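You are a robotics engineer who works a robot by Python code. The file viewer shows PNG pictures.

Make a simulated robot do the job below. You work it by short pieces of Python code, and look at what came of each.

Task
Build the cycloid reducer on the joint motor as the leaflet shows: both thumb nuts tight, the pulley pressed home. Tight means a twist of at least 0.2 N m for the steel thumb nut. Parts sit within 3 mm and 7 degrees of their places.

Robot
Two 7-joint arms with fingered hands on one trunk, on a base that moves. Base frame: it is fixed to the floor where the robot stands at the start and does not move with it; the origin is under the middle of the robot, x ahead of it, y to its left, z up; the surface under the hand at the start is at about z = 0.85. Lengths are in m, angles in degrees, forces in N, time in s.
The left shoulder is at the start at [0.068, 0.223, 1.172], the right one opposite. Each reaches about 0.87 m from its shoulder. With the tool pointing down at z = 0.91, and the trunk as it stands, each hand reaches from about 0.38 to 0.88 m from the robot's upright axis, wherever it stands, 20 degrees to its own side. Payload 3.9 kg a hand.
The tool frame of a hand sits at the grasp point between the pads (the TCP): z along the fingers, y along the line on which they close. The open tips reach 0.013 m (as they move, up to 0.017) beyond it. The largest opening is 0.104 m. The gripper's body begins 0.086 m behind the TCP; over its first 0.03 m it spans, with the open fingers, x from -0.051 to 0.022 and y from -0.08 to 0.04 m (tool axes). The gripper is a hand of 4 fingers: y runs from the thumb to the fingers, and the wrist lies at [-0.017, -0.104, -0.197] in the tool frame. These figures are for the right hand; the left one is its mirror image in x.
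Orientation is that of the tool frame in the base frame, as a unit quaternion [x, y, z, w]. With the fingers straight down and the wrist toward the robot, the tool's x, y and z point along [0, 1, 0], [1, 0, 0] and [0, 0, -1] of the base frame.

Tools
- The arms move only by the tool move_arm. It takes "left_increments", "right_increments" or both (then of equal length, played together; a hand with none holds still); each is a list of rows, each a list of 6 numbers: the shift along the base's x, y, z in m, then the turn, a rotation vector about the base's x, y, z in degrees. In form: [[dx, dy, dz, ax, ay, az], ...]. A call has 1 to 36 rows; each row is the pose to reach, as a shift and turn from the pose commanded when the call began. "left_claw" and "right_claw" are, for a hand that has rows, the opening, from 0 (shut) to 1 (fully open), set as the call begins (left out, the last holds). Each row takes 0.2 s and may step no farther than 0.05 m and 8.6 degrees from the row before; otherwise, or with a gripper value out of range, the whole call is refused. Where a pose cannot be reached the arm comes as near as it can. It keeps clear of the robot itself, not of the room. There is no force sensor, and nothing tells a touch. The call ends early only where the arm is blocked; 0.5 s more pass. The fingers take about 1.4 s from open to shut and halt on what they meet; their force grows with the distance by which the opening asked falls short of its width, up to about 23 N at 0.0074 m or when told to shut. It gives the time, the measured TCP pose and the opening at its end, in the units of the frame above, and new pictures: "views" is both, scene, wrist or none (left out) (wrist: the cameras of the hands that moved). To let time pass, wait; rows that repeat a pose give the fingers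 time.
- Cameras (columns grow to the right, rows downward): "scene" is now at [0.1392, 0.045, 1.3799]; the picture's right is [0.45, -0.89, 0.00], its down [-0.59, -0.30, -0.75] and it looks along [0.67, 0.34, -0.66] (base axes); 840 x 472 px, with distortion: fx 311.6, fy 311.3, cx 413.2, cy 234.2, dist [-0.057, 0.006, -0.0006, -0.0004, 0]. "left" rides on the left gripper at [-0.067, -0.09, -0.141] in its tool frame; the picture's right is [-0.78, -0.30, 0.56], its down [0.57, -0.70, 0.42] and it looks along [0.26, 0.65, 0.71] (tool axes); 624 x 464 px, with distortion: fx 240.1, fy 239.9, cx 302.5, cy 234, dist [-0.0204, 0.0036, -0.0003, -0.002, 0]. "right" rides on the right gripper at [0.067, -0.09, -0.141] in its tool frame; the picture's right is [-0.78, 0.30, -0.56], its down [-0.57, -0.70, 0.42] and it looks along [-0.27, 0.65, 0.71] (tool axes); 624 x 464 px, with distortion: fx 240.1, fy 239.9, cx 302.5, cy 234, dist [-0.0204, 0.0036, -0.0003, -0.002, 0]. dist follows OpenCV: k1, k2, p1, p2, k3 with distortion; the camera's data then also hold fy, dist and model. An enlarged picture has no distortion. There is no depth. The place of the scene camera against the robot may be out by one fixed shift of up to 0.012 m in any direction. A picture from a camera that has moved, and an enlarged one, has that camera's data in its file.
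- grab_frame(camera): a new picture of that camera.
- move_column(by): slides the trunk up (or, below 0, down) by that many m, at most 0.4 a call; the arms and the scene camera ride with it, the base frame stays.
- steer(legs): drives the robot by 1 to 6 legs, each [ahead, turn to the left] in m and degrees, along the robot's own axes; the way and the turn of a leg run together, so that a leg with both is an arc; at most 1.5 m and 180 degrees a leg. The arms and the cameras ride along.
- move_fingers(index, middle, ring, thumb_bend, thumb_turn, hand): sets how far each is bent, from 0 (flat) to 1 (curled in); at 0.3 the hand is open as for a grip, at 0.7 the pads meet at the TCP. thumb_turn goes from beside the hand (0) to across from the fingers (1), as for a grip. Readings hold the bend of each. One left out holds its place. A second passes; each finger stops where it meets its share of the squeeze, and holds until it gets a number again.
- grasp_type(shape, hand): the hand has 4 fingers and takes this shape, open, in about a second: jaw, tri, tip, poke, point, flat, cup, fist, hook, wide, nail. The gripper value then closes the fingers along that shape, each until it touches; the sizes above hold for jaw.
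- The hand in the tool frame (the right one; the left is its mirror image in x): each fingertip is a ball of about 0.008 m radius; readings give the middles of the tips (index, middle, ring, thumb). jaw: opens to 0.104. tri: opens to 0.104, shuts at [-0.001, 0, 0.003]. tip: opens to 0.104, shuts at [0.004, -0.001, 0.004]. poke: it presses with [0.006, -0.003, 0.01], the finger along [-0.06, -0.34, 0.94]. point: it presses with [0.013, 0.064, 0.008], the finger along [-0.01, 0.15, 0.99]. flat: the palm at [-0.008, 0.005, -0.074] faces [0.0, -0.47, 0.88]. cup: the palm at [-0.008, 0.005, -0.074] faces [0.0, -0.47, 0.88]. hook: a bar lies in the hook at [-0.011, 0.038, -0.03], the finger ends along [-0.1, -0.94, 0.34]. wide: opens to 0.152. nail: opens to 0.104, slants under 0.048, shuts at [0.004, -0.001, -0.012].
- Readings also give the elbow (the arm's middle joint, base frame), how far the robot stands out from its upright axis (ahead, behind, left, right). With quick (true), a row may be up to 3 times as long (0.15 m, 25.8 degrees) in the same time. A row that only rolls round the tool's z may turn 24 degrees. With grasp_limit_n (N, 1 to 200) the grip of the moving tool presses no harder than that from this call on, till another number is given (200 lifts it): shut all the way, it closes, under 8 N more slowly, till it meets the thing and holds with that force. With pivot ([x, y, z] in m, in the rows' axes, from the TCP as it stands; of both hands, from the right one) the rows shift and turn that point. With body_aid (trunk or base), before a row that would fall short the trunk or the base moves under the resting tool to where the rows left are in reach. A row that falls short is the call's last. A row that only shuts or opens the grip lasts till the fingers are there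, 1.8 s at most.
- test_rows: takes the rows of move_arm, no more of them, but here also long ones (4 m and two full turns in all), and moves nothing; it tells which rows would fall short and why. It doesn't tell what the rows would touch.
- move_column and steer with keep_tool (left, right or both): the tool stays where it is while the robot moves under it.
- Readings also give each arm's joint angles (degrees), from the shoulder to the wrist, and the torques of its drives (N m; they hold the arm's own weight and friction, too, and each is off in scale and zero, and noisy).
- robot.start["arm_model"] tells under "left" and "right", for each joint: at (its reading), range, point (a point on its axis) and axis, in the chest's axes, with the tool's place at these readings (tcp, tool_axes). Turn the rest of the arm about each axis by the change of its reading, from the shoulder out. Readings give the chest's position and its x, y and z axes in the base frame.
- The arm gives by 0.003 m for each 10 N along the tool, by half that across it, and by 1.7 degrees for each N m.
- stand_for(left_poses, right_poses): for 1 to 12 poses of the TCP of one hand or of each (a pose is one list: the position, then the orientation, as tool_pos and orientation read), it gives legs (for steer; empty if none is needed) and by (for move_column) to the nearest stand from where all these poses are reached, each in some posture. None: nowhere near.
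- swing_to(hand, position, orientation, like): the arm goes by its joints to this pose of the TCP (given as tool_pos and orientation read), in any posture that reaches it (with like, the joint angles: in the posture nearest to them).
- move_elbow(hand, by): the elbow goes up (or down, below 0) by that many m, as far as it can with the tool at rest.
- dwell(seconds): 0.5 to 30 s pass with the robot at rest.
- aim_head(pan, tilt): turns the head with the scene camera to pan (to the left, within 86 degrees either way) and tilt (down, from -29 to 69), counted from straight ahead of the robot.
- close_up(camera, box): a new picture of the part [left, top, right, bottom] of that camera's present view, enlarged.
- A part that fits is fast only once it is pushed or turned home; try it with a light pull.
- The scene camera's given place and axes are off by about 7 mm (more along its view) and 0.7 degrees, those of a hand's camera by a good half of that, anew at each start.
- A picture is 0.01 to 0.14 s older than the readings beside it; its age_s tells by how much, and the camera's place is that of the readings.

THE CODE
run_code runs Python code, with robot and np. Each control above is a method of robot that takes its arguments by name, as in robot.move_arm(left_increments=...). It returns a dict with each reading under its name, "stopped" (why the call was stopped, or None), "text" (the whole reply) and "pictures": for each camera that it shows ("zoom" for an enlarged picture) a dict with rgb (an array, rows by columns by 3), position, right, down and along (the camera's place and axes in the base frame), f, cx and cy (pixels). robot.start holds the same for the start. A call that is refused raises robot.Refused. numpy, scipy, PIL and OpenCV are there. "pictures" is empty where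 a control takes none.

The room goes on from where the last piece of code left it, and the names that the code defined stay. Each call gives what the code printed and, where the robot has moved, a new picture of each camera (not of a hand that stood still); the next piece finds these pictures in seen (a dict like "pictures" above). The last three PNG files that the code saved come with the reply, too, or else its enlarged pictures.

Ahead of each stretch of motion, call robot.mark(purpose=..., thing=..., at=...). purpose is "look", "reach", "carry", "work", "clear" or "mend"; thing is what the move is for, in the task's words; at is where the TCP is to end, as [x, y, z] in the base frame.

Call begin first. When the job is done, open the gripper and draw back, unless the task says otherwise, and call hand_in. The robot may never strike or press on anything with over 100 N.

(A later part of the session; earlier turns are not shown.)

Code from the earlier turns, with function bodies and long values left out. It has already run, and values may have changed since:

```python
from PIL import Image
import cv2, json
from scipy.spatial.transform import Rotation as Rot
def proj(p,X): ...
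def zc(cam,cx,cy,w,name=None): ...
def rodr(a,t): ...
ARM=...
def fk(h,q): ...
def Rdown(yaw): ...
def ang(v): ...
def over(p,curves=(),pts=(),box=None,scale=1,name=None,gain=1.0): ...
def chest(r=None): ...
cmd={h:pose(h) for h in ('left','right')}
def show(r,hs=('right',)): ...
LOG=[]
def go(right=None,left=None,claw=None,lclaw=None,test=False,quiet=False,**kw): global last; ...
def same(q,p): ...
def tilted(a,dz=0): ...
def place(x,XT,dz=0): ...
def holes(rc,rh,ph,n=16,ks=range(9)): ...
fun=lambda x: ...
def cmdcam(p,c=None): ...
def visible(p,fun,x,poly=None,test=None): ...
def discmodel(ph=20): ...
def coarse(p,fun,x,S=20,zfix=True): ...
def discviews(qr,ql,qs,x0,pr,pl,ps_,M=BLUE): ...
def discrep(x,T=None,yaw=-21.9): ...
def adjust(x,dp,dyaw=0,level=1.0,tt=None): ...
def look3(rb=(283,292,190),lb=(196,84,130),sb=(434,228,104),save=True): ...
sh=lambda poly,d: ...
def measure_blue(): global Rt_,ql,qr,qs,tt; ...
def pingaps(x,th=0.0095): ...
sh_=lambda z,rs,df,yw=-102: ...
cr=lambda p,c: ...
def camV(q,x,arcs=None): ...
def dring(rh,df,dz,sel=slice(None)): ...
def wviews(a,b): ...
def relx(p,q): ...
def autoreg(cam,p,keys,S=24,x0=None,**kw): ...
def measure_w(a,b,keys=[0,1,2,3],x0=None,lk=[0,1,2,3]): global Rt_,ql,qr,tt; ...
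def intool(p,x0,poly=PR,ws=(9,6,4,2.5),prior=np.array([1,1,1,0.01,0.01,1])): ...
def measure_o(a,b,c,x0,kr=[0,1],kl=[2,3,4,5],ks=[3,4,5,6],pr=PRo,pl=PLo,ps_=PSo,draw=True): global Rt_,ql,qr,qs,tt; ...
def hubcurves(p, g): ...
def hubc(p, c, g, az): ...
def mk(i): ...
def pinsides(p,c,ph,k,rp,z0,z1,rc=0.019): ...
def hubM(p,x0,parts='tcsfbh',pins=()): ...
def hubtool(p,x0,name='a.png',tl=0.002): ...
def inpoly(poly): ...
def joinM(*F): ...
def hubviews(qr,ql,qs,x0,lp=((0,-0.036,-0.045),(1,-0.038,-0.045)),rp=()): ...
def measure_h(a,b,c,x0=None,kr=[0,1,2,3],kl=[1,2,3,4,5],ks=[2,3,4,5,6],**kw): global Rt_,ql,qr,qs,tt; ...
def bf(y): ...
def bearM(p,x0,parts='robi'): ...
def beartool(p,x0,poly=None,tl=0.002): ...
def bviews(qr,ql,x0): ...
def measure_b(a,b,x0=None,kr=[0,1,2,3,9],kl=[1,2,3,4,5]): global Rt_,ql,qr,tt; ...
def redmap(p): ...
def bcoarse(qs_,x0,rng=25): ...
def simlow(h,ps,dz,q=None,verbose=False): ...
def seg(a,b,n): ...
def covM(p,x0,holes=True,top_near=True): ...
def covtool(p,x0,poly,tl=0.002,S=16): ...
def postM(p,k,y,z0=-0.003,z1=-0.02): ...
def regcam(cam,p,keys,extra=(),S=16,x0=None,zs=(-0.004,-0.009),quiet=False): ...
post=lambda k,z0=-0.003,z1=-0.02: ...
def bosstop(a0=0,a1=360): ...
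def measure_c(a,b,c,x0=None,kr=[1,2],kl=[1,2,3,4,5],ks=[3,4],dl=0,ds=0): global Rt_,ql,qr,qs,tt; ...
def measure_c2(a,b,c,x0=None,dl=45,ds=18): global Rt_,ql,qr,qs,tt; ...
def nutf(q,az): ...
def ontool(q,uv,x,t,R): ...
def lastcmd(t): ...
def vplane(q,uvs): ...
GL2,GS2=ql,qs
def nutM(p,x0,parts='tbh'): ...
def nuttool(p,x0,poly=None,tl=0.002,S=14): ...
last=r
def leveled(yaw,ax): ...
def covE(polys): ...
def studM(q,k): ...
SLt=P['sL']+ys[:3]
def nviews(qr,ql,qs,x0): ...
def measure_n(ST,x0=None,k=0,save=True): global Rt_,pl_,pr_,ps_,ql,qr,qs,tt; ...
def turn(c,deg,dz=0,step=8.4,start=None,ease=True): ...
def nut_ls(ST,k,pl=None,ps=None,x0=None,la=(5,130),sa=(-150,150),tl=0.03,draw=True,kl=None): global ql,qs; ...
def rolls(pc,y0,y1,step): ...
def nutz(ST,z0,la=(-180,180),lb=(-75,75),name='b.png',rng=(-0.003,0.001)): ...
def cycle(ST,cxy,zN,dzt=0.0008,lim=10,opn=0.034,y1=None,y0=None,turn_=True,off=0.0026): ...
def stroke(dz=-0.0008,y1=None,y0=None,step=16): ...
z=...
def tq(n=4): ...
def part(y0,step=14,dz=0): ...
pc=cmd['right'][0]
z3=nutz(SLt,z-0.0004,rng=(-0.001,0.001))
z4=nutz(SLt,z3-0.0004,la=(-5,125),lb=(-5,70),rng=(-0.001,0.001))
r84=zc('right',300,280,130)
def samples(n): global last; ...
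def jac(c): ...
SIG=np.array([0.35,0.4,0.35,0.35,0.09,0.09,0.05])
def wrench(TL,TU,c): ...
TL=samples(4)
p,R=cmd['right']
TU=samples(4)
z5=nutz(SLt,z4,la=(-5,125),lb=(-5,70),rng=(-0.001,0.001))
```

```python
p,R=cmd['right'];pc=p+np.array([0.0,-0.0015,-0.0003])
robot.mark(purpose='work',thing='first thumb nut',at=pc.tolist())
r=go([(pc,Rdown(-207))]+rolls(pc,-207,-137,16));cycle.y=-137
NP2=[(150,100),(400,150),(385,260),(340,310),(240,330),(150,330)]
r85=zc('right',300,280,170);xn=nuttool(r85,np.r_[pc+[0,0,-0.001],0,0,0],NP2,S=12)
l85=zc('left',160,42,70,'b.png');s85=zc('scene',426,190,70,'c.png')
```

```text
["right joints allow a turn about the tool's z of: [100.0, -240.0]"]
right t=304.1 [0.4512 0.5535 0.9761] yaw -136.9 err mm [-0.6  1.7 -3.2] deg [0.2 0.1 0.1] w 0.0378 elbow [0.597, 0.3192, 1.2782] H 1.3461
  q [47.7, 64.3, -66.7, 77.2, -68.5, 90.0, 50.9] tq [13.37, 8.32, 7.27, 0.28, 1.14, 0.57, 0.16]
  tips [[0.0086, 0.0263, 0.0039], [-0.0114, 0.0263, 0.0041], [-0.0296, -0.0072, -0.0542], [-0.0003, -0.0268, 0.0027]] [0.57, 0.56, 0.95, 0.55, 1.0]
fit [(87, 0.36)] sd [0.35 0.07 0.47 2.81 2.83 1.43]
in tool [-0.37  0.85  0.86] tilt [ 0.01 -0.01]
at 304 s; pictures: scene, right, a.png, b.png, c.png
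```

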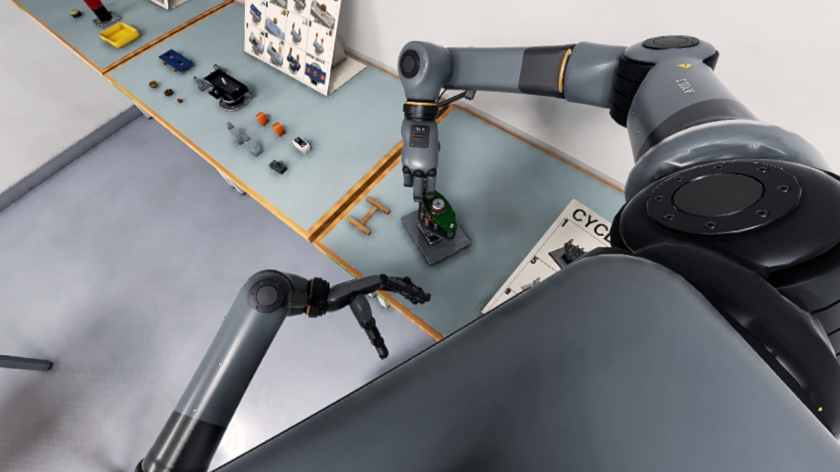

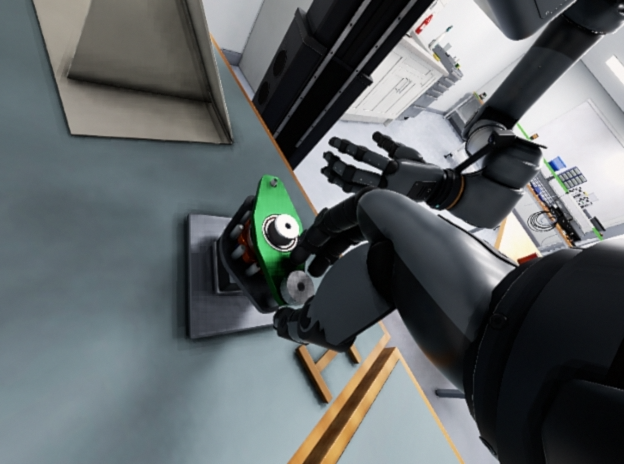

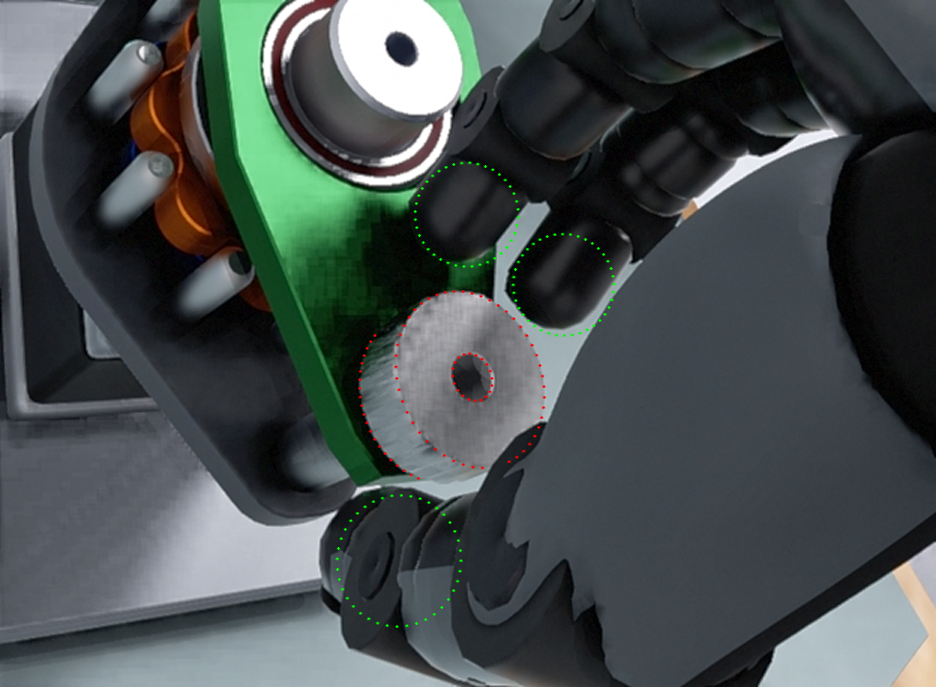

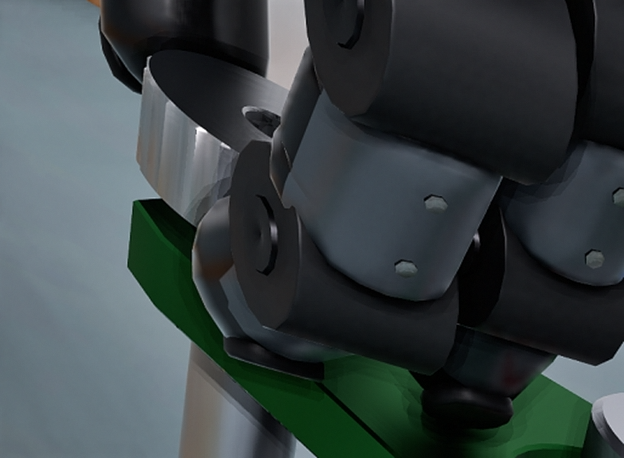

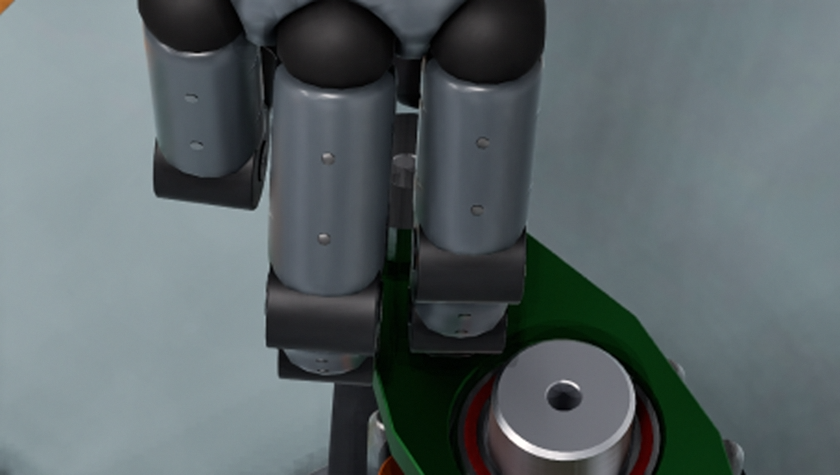

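```python
pc=cmd['right'][0];robot.mark(purpose='work',thing='first thumb nut',at=pc.tolist())
r=go([(pc,Rdown(-137))],claw=0.0,grasp_limit_n=200)
r86=zc('right',300,280,130)
r=go([(pc,Rdown(y)) for y in (-141,-148,-155,-162,-169,-176,-182)]);cycle.y=-182
TL=samples(3);print(TL);show(last)
r87=zc('right',300,280,130);Image.fromarray(np.hstack([over(r86,gain=1.4),over(r87,gain=1.4)])).save('a.png')
z6=nutz(SLt,z5,la=(20,150),lb=(20,70),rng=(-0.001,0.001))
```

```text
["right joints allow a turn about the tool's z of: [100.0, -240.0]"]
right t=305.4 [0.4512 0.5534 0.9761] yaw -137.0 err mm [-0.6  1.6 -3.2] deg [ 0.2 -0.1 -0. ] w 0.0205 elbow [0.597, 0.3192, 1.2782] H 1.3461
  q [47.7, 64.3, -66.7, 77.2, -68.5, 89.9, 51.1] tq [13.07, 8.6, 7.52, -0.13, 1.13, 0.66, 0.04]
  tips [[0.0077, 0.0154, 0.0037], [-0.0113, 0.0154, 0.003], [-0.0297, -0.0073, -0.0552], [-0.0001, -0.0186, 0.0031]] [0.64, 0.65, 0.96, 0.61, 1.0]
["right joints allow a turn about the tool's z of: [50.0, -280.0]"]
right t=307.2 [0.4495 0.5551 0.9766] yaw 178.5 err mm [-2.3  3.3 -2.7] deg [-0.2  0.1  0.5] w 0.0169 elbow [0.6204, 0.2526, 1.2908] H 1.3461
  q [35.0, 75.7, -59.9, 88.9, -58.1, 63.6, 81.5] tq [10.62, 9.9, 8.55, 0.52, 1.7, 0.13, 0.24]
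  tips [[0.0078, 0.0153, 0.0022], [-0.0116, 0.0143, 0.0029], [-0.0298, -0.0038, -0.0641], [-0.003, -0.0175, 0.002]] [0.65, 0.66, 1.0, 0.61, 1.0]
[[10.62  9.9   8.55  0.52  1.7   0.13  0.24]
 [ 9.75  9.63  6.68  1.25  1.37  1.2   0.39]
 [ 9.46 10.16  6.48  1.63  1.41  1.24  0.39]]
right t=308.2 [0.4503 0.557  0.9761] yaw 178.2 err mm [-1.5  5.2 -3.2] deg [-0.2  0.2  0.2] w 0.0161 elbow [0.6213, 0.2538, 1.2917] H 1.346
  q [35.0, 75.6, -59.8, 88.8, -58.0, 63.4, 81.5] tq [9.46, 10.16, 6.48, 1.63, 1.41, 1.24, 0.39]
  tips [[0.0074, 0.017, 0.0036], [-0.011, 0.0112, 0.0023], [-0.0298, -0.0038, -0.0641], [0.0003, -0.018, 0.0015]] [0.63, 0.69, 1.0, 0.61, 1.0]
fit [(71, 0.47)] sd [0.03 0.03 0.04 2.18 1.43 1.43]
nut top over stud 8.48  gap 0.44
at 308 s; pictures: scene, right, a.png, b.png
```

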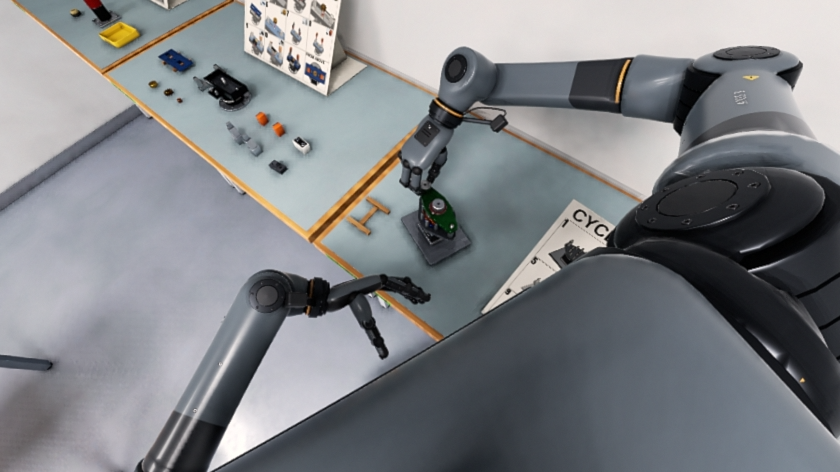

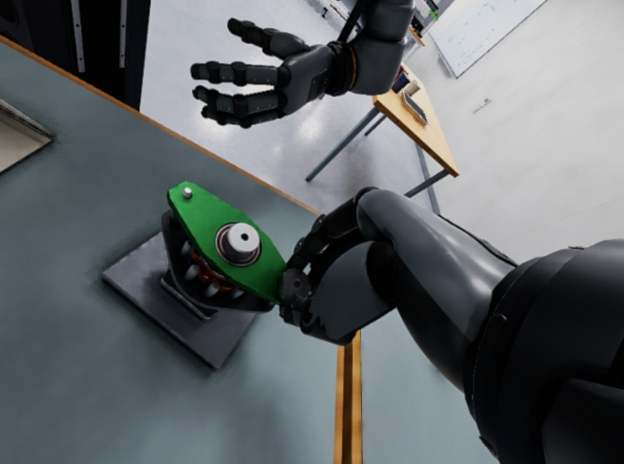

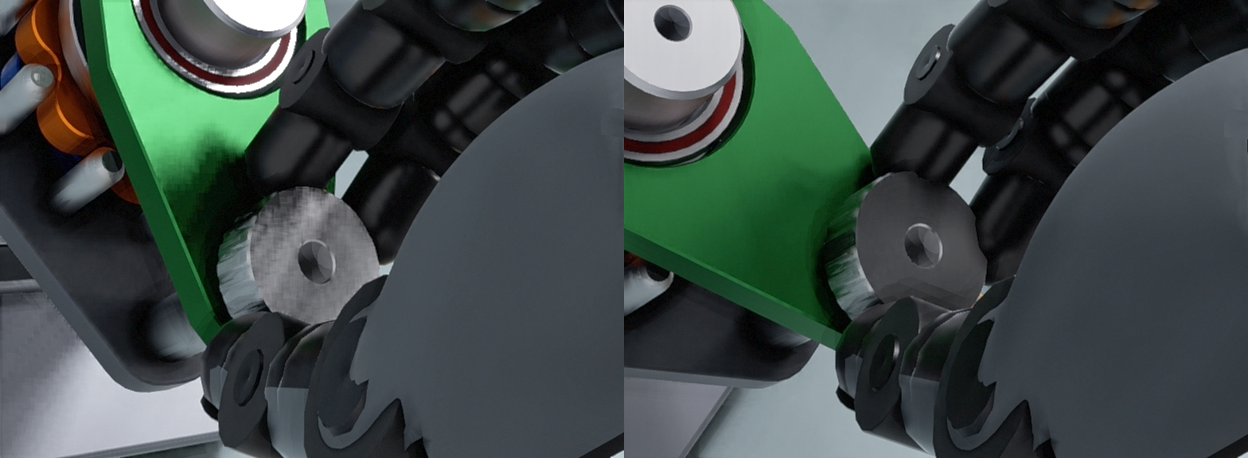

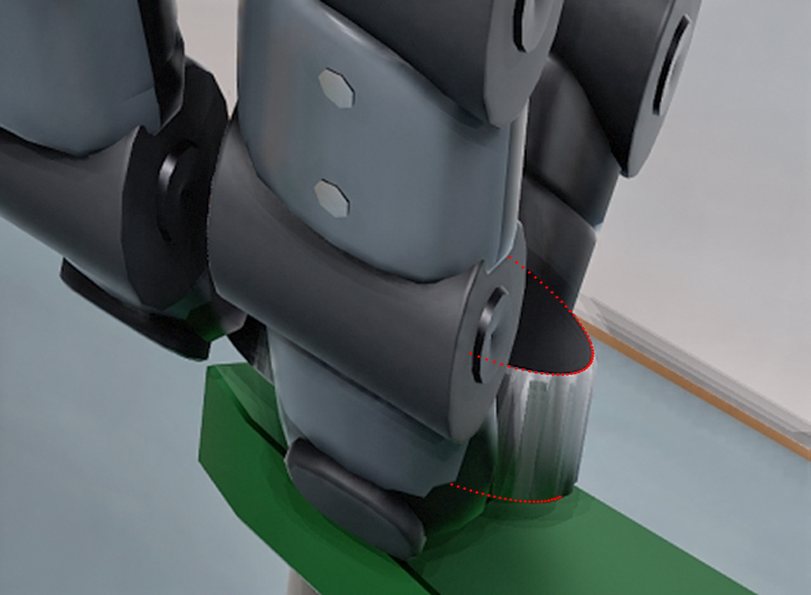

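```python
p,R=cmd['right'];TL2=TL
r=go([(p,R)],claw=0.038/0.104);TU2=samples(3);print(TU2)
c_=SLt+[0,0,0.004];print(jac(c_).round(3))
w=wrench(TL2[:1],TU2,c_);w=wrench(TL2[1:],TU2,c_)
r88=zc('right',300,280,170);xn=nuttool(r88,np.r_[p+[0,0,-0.001],0,0,0],NP2,S=12)
z6=nutz(SLt,z5,la=(20,150),lb=(20,70),rng=(-0.001,0.001))
```

```text
["right joints allow a turn about the tool's z of: [50.0, -280.0]"]
right t=309.7 [0.4494 0.5524 0.976 ] yaw 178.2 err mm [-2.4  0.6 -3.3] deg [-0.3  0.   0.2] w 0.0389 elbow [0.6198, 0.2527, 1.2903] H 1.3459
  q [34.8, 75.9, -59.8, 89.2, -58.0, 63.3, 81.6] tq [10.85, 9.94, 8.09, 0.53, 1.31, 0.3, 0.08]
  tips [[0.0091, 0.0262, 0.0043], [-0.0113, 0.027, 0.0038], [-0.03, -0.0065, -0.0547], [-0.0005, -0.028, 0.0027]] [0.56, 0.55, 0.95, 0.54, 1.0]
[[10.85  9.94  8.09  0.53  1.31  0.3   0.08]
 [11.29  9.78  7.57  0.11  1.22  0.28  0.07]
 [10.83 10.18  7.82  0.32  1.19  0.32  0.1 ]]
[[-0.028  0.51   0.02  -0.412 -0.149 -0.027 -0.015]
 [ 0.403 -0.063  0.355 -0.12   0.045 -0.221 -0.038]
 [ 0.364  0.089  0.338  0.107  0.137  0.029  0.01 ]
 [ 0.934 -0.008  0.984  0.098 -0.138 -0.784 -0.602]
 [-0.201 -0.838  0.091  0.454  0.888  0.174  0.017]
 [ 0.295 -0.545 -0.155  0.886 -0.44   0.596 -0.798]]
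dtq [-0.37 -0.07  0.72  0.2   0.46 -0.17  0.16] 
force [-0.9  0.2  0.8] moment [ 0.034  0.054 -0.236] sd [0.63 0.59 0.72 0.1  0.09 0.08] res [ 1.7 -0.5 -0.9  0.1 -0.7  0.2  0.5]
dtq [-1.38 -0.07 -1.25  1.12  0.15  0.92  0.31] 
force [-1.2 -4.3  0.9] moment [ 0.006 -0.015 -0.145] sd [0.51 0.53 0.58 0.1  0.09 0.07] res [-0.1 -0.2  0.1 -0.4  0.1  0.1 -0.1]
fit [(88, 0.38)] sd [0.33 0.27 0.58 3.75 9.31 1.43]
in tool [0.19 0.41 0.54] tilt [ 0.05 -1.22]
fit [(70, 0.3)] sd [0.03 0.04 0.06 5.98 1.92 1.43]
nut top over stud 8.32  gap 0.28
at 311 s; pictures: scene, right, a.png, b.png
```

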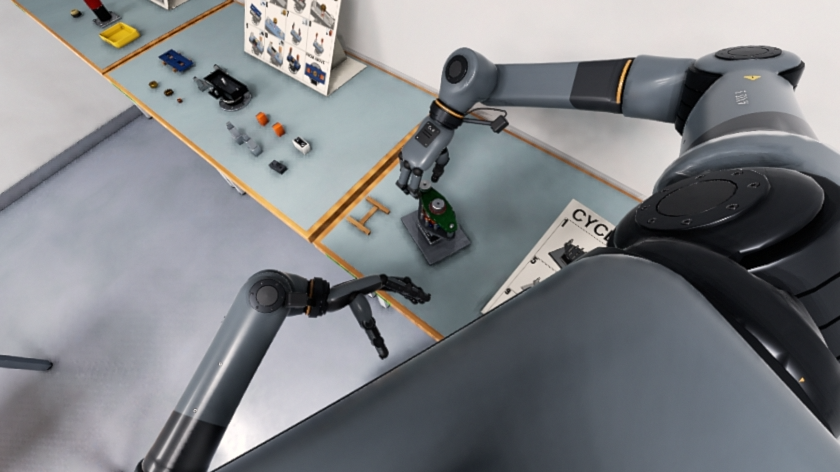

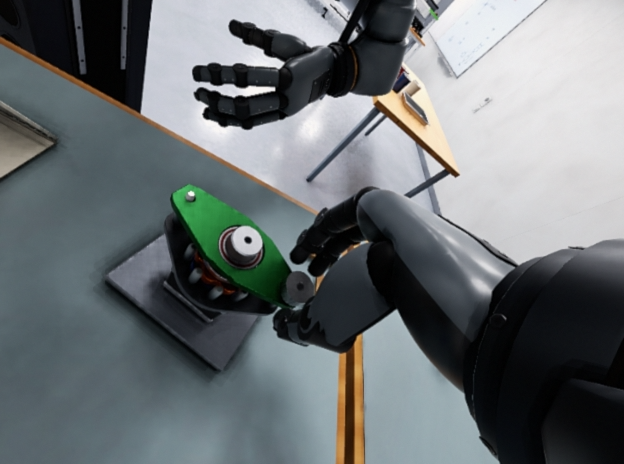

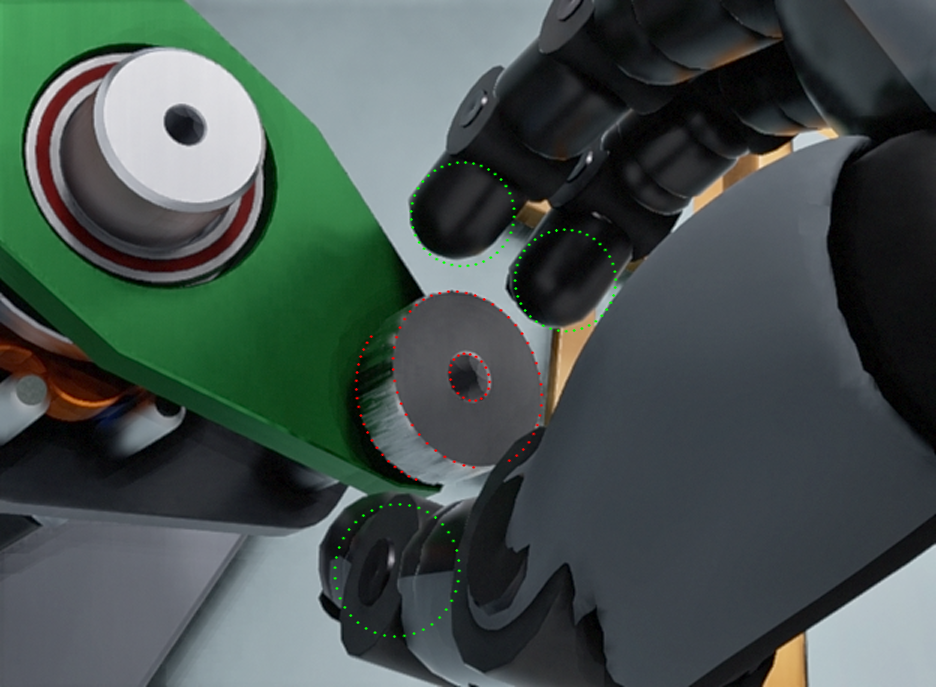

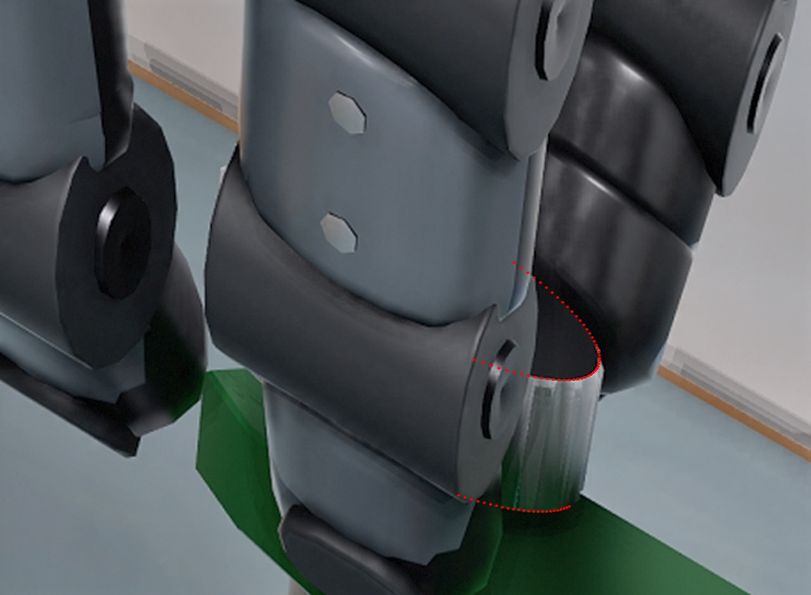

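```python
p,R=cmd['right'];pc=p+np.array([0.0008,0.0004,0.0002])
robot.mark(purpose='work',thing='first thumb nut',at=pc.tolist())
r=go([(pc,Rdown(-182))]+rolls(pc,-182,-42,19));cycle.y=-42
r89=zc('right',300,280,170);xn=nuttool(r89,np.r_[pc+[0,0,-0.001],0,0,0],NP2,S=12)
z7=nutz(SLt,z5,rng=(-0.001,0.001));TU3=[last['right_joint torques']]
def knurl(ST,z):
    """unrolled knurl seen by the left camera, azimuth in the base frame"""
    pl=zc('left',200,72,160);q=regcam('left',pl,[1,2,3,4],[post(0,-0.012,-0.022)],S=4,x0=relx(pl,GL2),quiet=True)
    u=proj(dict(q,f=240.1,cx=302.5,cy=234),ST+[0,0,0.003]);zl=same(q,zc('left',u[0]+2,u[1],62));al=ang(q['position']-ST)
    A=np.radians(al+np.arange(-60,60,0.125));Z=z+np.linspace(0.001,-0.011,90)
    X=np.stack([np.cos(A)[None,:]*0.0128+ST[0]+0*Z[:,None],np.sin(A)[None,:]*0.0128+ST[1]+0*Z[:,None],ST[2]+Z[:,None]+0*A[None,:]],-1)
    uv=proj(zl,X.reshape(-1,3)).reshape(X.shape[0],X.shape[1],2).astype(np.float32)
    return cv2.remap(zl['rgb'],uv[...,0],uv[...,1],cv2.INTER_CUBIC)
K=[knurl(SLt,z7)];Image.fromarray(np.vstack(K)).save('c.png')
```

```text
["right joints allow a turn about the tool's z of: [190.0, -140.0]"]
right t=313.2 [0.4506 0.5537 0.9773] yaw -41.9 err mm [-2.   1.5 -2.2] deg [0.3 0.2 0.1] w 0.0388 elbow [0.5728, 0.3807, 1.3166] H 1.3486
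  q [64.7, 58.4, -83.2, 92.2, -105.3, 103.6, -11.4] tq [13.32, 6.48, 7.15, -0.56, 0.67, 0.86, 0.16]
  tips [[0.0091, 0.0262, 0.0043], [-0.0113, 0.027, 0.0038], [-0.03, -0.0065, -0.0547], [-0.0005, -0.028, 0.0027]] [0.56, 0.55, 0.95, 0.54, 1.0]
fit [(88, 0.45)] sd [0.09 0.34 0.48 3.74 2.81 1.43]
in tool [ 0.68 -0.23  0.46] tilt [ 0.06 -0.01]
fit [(74, 0.63)] sd [0.03 0.05 0.02 2.46 2.22 1.43]
nut top over stud 8.48  gap 0.44
at 313 s; pictures: scene, right, a.png, b.png, c.png
```

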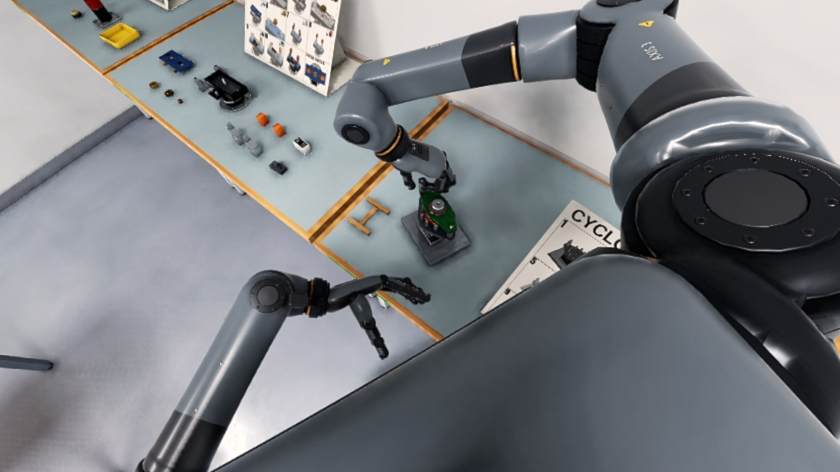

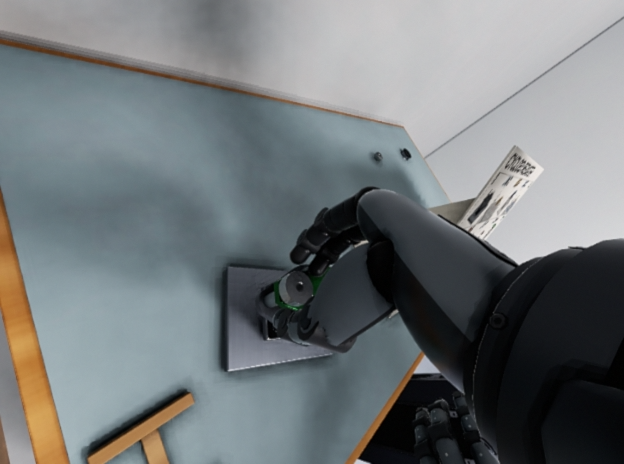

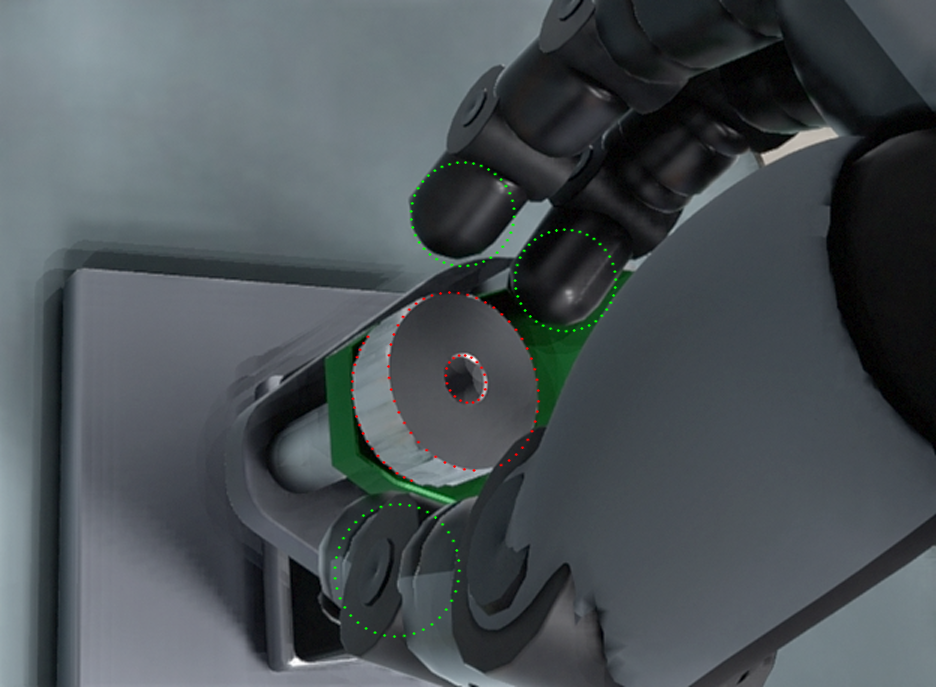

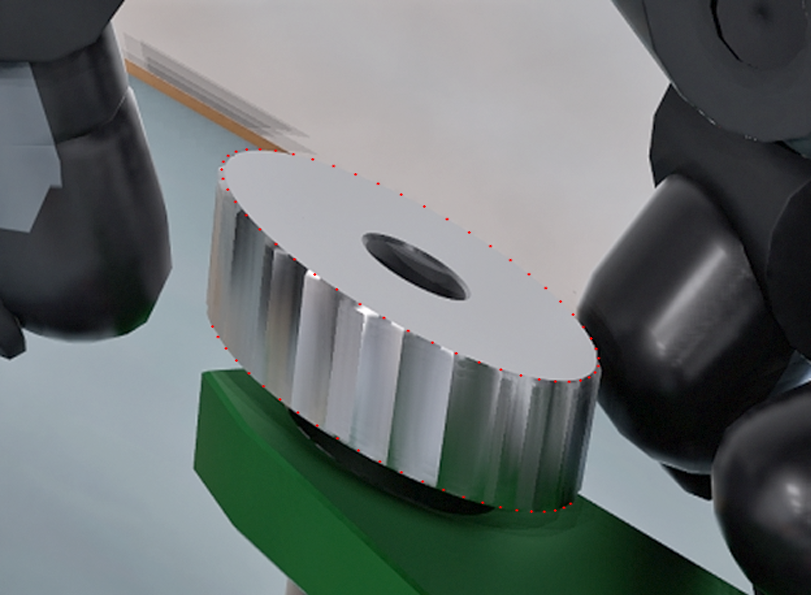

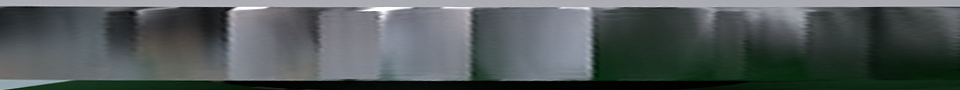

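```python
pc=cmd['right'][0]+Rdown(-42)@np.array([0.0008,-0.0004,0]);robot.mark(purpose='work',thing='first thumb nut',at=pc.tolist())
r=go([(pc,Rdown(-42))]*2,claw=0.0,grasp_limit_n=200);K.append(knurl(SLt,z7));ST_=[(r,-42)]
for y_ in (-52,-62,-72,-82):
    r=go([(pc,Rdown(y_))]);K.append(knurl(SLt,z7));ST_.append((r,y_))
cycle.y=-82
Image.fromarray(np.vstack(K)).save('c.png');r90=zc('right',300,280,130,'a.png')
```

```text
["right joints allow a turn about the tool's z of: [190.0, -140.0]"]
right t=315.1 [0.451  0.5551 0.9766] yaw -42.2 err mm [-1.8  2.  -2.9] deg [ 0.2  0.1 -0.2] w 0.0164 elbow [0.5703, 0.378, 1.3159] H 1.3486
  q [64.8, 58.2, -83.2, 91.8, -105.2, 103.7, -11.3] tq [14.31, 6.6, 7.65, 0.17, 0.75, 0.72, 0.07]
  tips [[0.0076, 0.0154, 0.0047], [-0.0114, 0.0138, 0.003], [-0.03, -0.0068, -0.0595], [-0.0004, -0.0179, 0.002]] [0.65, 0.65, 0.99, 0.62, 1.0]
["right joints allow a turn about the tool's z of: [180.0, -150.0]"]
right t=315.7 [0.4522 0.5547 0.9772] yaw -51.9 err mm [-0.6  1.6 -2.3] deg [ 0.1 -0.1  0.1] w 0.0152 elbow [0.5696, 0.3809, 1.3105] H 1.348
  q [63.5, 57.3, -81.5, 88.1, -101.2, 104.9, -5.1] tq [13.5, 4.64, 7.78, 0.95, 1.15, 0.46, -0.02]
  tips [[0.0088, 0.0144, 0.0038], [-0.0109, 0.0154, 0.0039], [-0.03, -0.0046, -0.0641], [-0.002, -0.0181, 0.0025]] [0.65, 0.65, 1.0, 0.62, 1.0]
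["right joints allow a turn about the tool's z of: [170.0, -160.0]"]
right t=316.3 [0.4515 0.5553 0.9778] yaw -61.9 err mm [-1.3  2.2 -1.7] deg [-0.1 -0.1  0.1] w 0.0148 elbow [0.5666, 0.376, 1.3003] H 1.348
  q [62.2, 56.6, -79.8, 84.2, -97.2, 105.6, 0.8] tq [13.39, 4.29, 7.56, 0.95, 1.6, 0.35, 0.12]
  tips [[0.008, 0.0125, 0.0038], [-0.0109, 0.0154, 0.0039], [-0.03, -0.0042, -0.0641], [-0.0049, -0.0179, 0.0023]] [0.66, 0.64, 1.0, 0.62, 1.0]
["right joints allow a turn about the tool's z of: [160.0, -170.0]"]
right t=317.0 [0.4519 0.5545 0.9772] yaw -71.5 err mm [-0.9  1.4 -2.3] deg [0.1 0.  0.5] w 0.0148 elbow [0.568, 0.3747, 1.2927] H 1.3482
  q [60.6, 56.7, -78.0, 81.5, -93.2, 105.4, 6.9] tq [14.41, 5.01, 8.33, 0.28, 1.69, 0.67, 0.21]
  tips [[0.0073, 0.0143, 0.0036], [-0.0109, 0.0154, 0.0039], [-0.03, -0.0042, -0.0641], [-0.0032, -0.018, 0.0027]] [0.66, 0.64, 1.0, 0.61, 1.0]
["right joints allow a turn about the tool's z of: [150.0, -180.0]"]
right t=317.7 [0.4546 0.5547 0.9768] yaw -81.6 err mm [ 1.8  1.6 -2.7] deg [-0.3 -0.1  0.4] w 0.0152 elbow [0.5693, 0.3705, 1.292] H 1.3481
  q [59.1, 56.5, -76.3, 78.4, -89.0, 105.2, 13.5] tq [16.22, 4.26, 9.16, 0.73, 2.06, 0.03, 0.08]
  tips [[0.0078, 0.0128, 0.0042], [-0.0106, 0.0156, 0.0045], [-0.03, -0.0042, -0.0641], [0.0047, -0.017, 0.0027]] [0.67, 0.64, 1.0, 0.62, 0.98]
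at 318 s; pictures: scene, right, c.png, a.png
```

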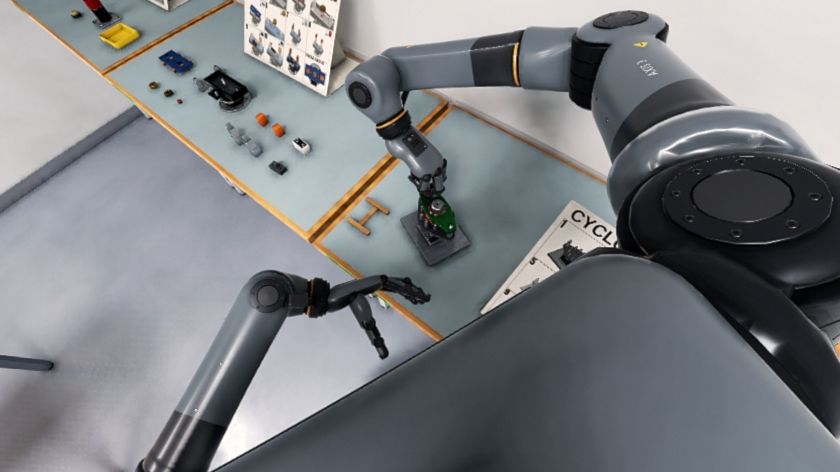

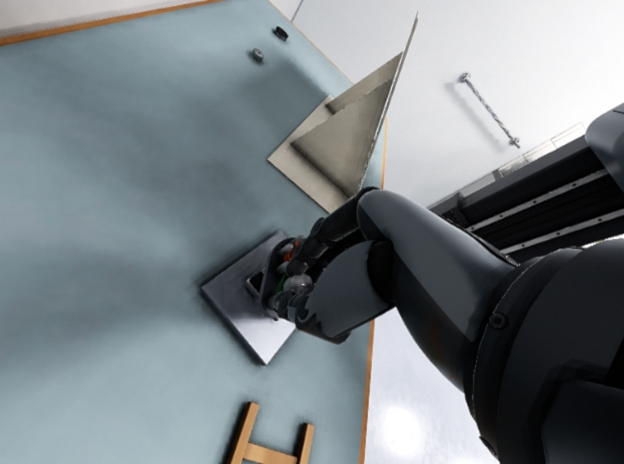

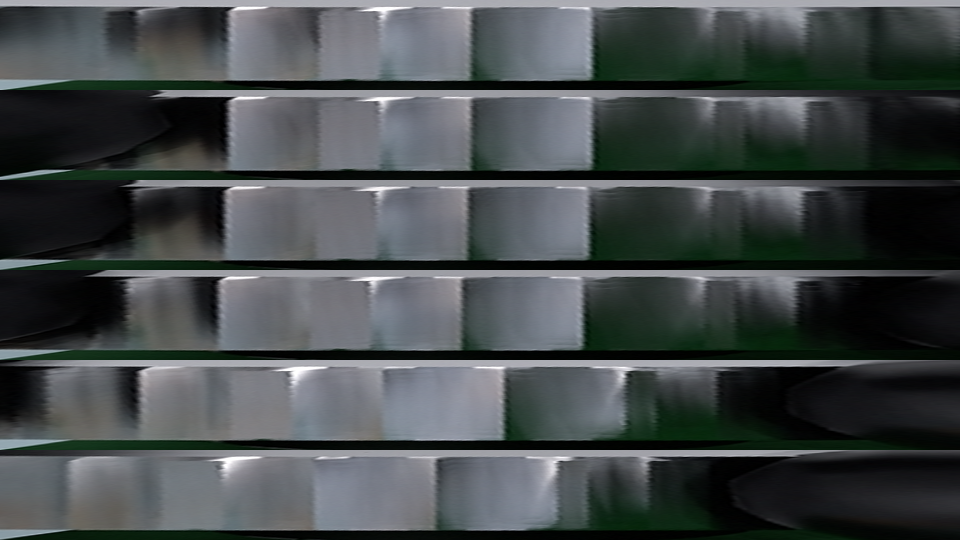

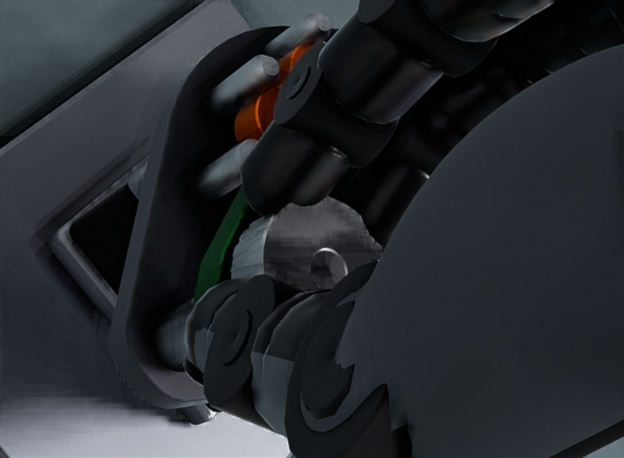

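```python
for y_ in (-92,-102):
    r=go([(pc,Rdown(y_))]);K.append(knurl(SLt,z7));ST_.append((r,y_))
cycle.y=-102
Image.fromarray(np.vstack(K[2:])).save('c.png');r90=zc('right',300,280,130);over(r90,name='a.png',gain=1.6)
```

```text
["right joints allow a turn about the tool's z of: [140.0, -190.0]"]
right t=318.3 [0.4554 0.553  0.9766] yaw -91.9 err mm [ 2.6 -0.1 -2.9] deg [-0.2 -0.1  0.1] w 0.0148 elbow [0.5717, 0.3678, 1.2882] H 1.3477
  q [57.3, 57.2, -74.4, 76.4, -85.1, 104.1, 20.0] tq [15.57, 2.92, 9.74, 2.56, 2.89, -0.39, -0.16]
  tips [[0.0075, 0.0105, 0.003], [-0.0106, 0.0156, 0.0045], [-0.03, -0.0042, -0.0641], [0.0074, -0.0141, 0.0014]] [0.7, 0.64, 1.0, 0.63, 0.97]
["right joints allow a turn about the tool's z of: [130.0, -200.0]"]
right t=319.0 [0.4578 0.5524 0.977 ] yaw -102.0 err mm [ 5.  -0.7 -2.5] deg [-0.3  0.  -0. ] w 0.0149 elbow [0.5756, 0.361, 1.2828] H 1.3477
  q [55.3, 58.2, -72.5, 75.1, -81.2, 102.3, 26.6] tq [16.31, 2.05, 10.56, 2.76, 3.43, -1.21, -0.28]
  tips [[0.0081, 0.0092, 0.0017], [-0.0119, 0.0177, 0.004], [-0.03, -0.0042, -0.0641], [0.0023, -0.0141, 0.0021]] [0.7, 0.62, 1.0, 0.63, 1.0]
at 319 s; pictures: scene, right, c.png, a.png
```

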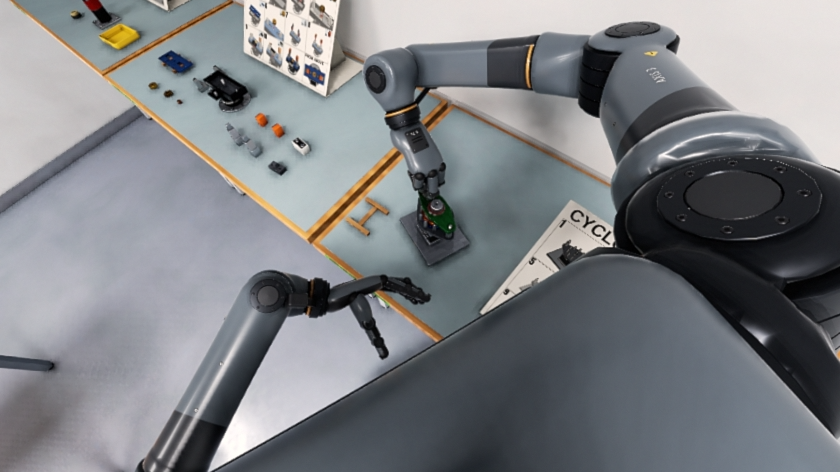

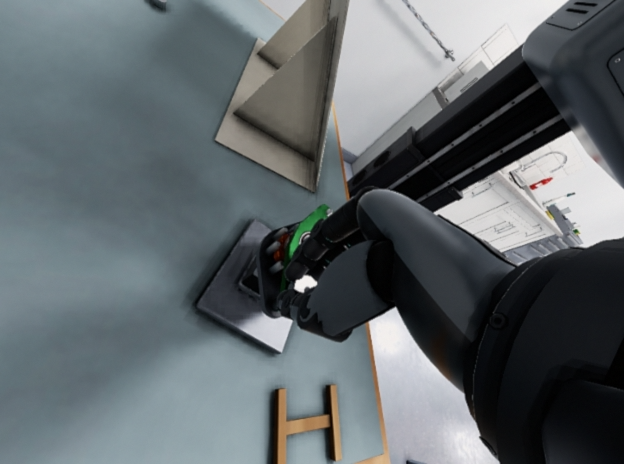

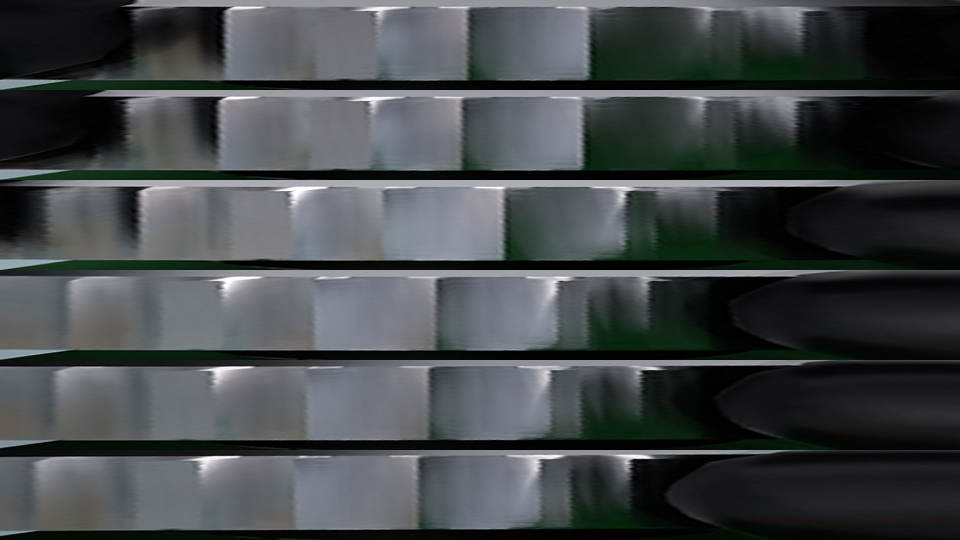

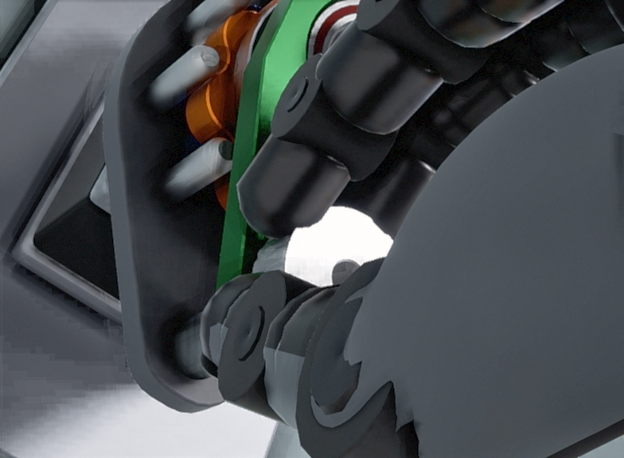

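```python
r=go([(pc,Rdown(-102))],claw=0.040/0.104);TU4=samples(3);K.append(knurl(SLt,z7));Image.fromarray(np.vstack([K[0],K[-2],K[-1]])).save('c.png')
# gravity model from all unloaded readings so far
def gfeat(r_):
    q=np.array(r_['right_joint angles']);p,R,P,W=fk('right',q);g=np.array([0,0,-1.]);F=np.zeros((7,7*4))
    Rs=[np.eye(3)];A=ARM['right']
    for i in range(7):Rs.append(Rs[-1]@rodr(A['ax'][i],np.radians(q[i]-A['at'][i])))
    for i in range(7):
        for l in range(i,7):
            F[i,4*l]=W[i]@np.cross(P[l]-P[i],g)
            for k in range(3):F[i,4*l+1+k]=W[i]@np.cross(Rs[l+1][:,k],g)
    return F
U=[r_ for r_,c_ in LOG if r_['right_grip_width']>0.028 and r_['right_tool_pos'][2]>0.875 and r_['time']>40 and not(r_['right_grip_width']<0.05 and (165<r_['time']<201 or 66<r_['time']<100 or 130<r_['time']<140))]
print(len(U));Fs=np.array([gfeat(r_) for r_ in U]);Ts=np.array([r_['right_joint torques'] for r_ in U])
GM=[]
for i in range(7):
    A=np.c_[Fs[:,i],np.ones(len(U))];lam=1e-3;b=Ts[:,i];wt=np.ones(len(U))
    for it in range(5):
        th=np.linalg.solve((A.T*wt)@A+lam*np.eye(A.shape[1]),(A.T*wt)@b);e=b-A@th;s=1.5*np.median(np.abs(e));wt=1/(1+(e/(2*s))**2)
    GM.append(th);print(i+1,'rms',round(s,3))
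def grav(r_):
    F=gfeat(r_);return np.array([np.r_[F[i],1]@GM[i] for i in range(7)])
print('check',(TU4.mean(0)-grav(last)).round(2))
def twist(r_,c,show_=True):
    global last
    keep=last;last=r_;J=jac(c);last=keep;d=np.array(r_['right_joint torques'])-grav(r_);s=np.array([0.5,0.5,0.4,0.4,0.09,0.09,0.045]);A=J.T/s[:,None]
    A2=np.vstack([A,np.diag([1/15.,1/15.,1/15.,1/0.05,1/0.05,1/3.])]);w=np.linalg.lstsq(A2,np.r_[d/s,np.zeros(6)],rcond=None)[0];sd=np.sqrt(np.diag(np.linalg.inv(A2.T@A2)))
    if show_:print('F',w[:3].round(1),'M',w[3:].round(2),'sd %.2f'%sd[5],'res',((J.T@w-d)/s).round(1))
    return w
for r_,y_ in ST_:print(y_,end=' ');twist(r_,SLt+[0,0,0.004])
for r_,c_ in LOG:
    if 294<r_['time']<308:print(r_['time'],r_['right_grip_width'],end=' ');twist(r_,SLt+[0,0,0.004])
```

```text
["right joints allow a turn about the tool's z of: [130.0, -200.0]"]
right t=320.7 [0.4521 0.5556 0.9789] yaw -101.9 err mm [-0.7  2.5 -0.6] deg [0.  0.2 0.1] w 0.0413 elbow [0.576, 0.3564, 1.2842] H 1.3483
  q [55.3, 58.1, -72.3, 75.3, -81.0, 102.0, 26.7] tq [14.48, 8.08, 7.25, 0.3, 0.99, 0.79, 0.13]
  tips [[0.009, 0.0278, 0.0046], [-0.011, 0.0285, 0.0047], [-0.0293, -0.0066, -0.054], [-0.0006, -0.0292, 0.0026]] [0.55, 0.54, 0.95, 0.54, 1.0]
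21
1 rms 0.115
2 rms 0.258
3 rms 0.19
4 rms 0.245
5 rms 0.035
6 rms 0.036
7 rms 0.024
check [-0.02  0.06  0.35  0.12  0.02 -0.02 -0.  ]
-42 F [-0.9  0.6  1.2] M [0.   0.01 0.05] sd 0.06 res [-0.1 -1.   0.1 -0.5 -0.1  0.3  0. ]
-52 F [-3.   0.3 -0.5] M [ 0.01 -0.01  0.07] sd 0.06 res [ 0.8  0.8 -0.9 -0.9  0.5 -0.3 -0.3]
-62 F [-4.2  0.  -1.3] M [ 0.   -0.01 -0.19] sd 0.06 res [ 0.6  0.9 -0.8 -0.4  0.4 -0.3 -0.2]
-72 F [-3.5  0.3  1.4] M [-0.01 -0.   -0.27] sd 0.06 res [ 0.9  1.3 -1.2  0.9  0.2 -0.4 -0. ]
-82 F [-5.6  3.1  1.7] M [-0.   -0.   -0.22] sd 0.06 res [ 0.4  0.9 -0.6  0.8  0.1 -0.3 -0. ]
-92 F [-9.5  3.3  0.7] M [ 0.    0.   -0.13] sd 0.06 res [ 1.4 -0.2 -1.7 -0.5  0.2 -0.  -0. ]
-102 F [-12.    6.3  -0.2] M [ 0.    0.02 -0.18] sd 0.06 res [ 1.7 -0.9 -1.5  0.2 -0.3  0.1  0.3]
294.6 0.0143 F [ 0.9  5.8 -0.3] M [0.   0.02 0.09] sd 0.06 res [ 0.6 -1.4 -0.6 -0.  -0.3  0.2  0.2]
297.7 0.0156 F [2.8 4.2 0.6] M [ 0.01  0.   -0.03] sd 0.06 res [ 0.4 -1.3  0.9 -0.9 -0.5  0.5  0.3]
300.7 0.0378 F [ 0. -0.  0.] M [ 0.   -0.    0.03] sd 0.06 res [ 0.  -0.  -0.1 -0.1  0.1  0.  -0. ]
304.1 0.0378 F [-0.3 -0.  -0.6] M [-0.   -0.01 -0.05] sd 0.06 res [-0.3  0.5  0.   0.1  0.2 -0.1 -0.1]
305.4 0.0205 F [ 0.2  0.1 -0.1] M [-0.    0.01  0.08] sd 0.06 res [ 0.7  0.2 -0.3  1.2 -0.3 -0.1  0.2]
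307.2 0.0169 F [-1.1  0.4  1. ] M [ 0.01  0.02 -0.16] sd 0.06 res [ 1.6 -0.8  0.1  0.5 -1.   0.2  0.5]
at 322 s; pictures: scene, right, c.png
```

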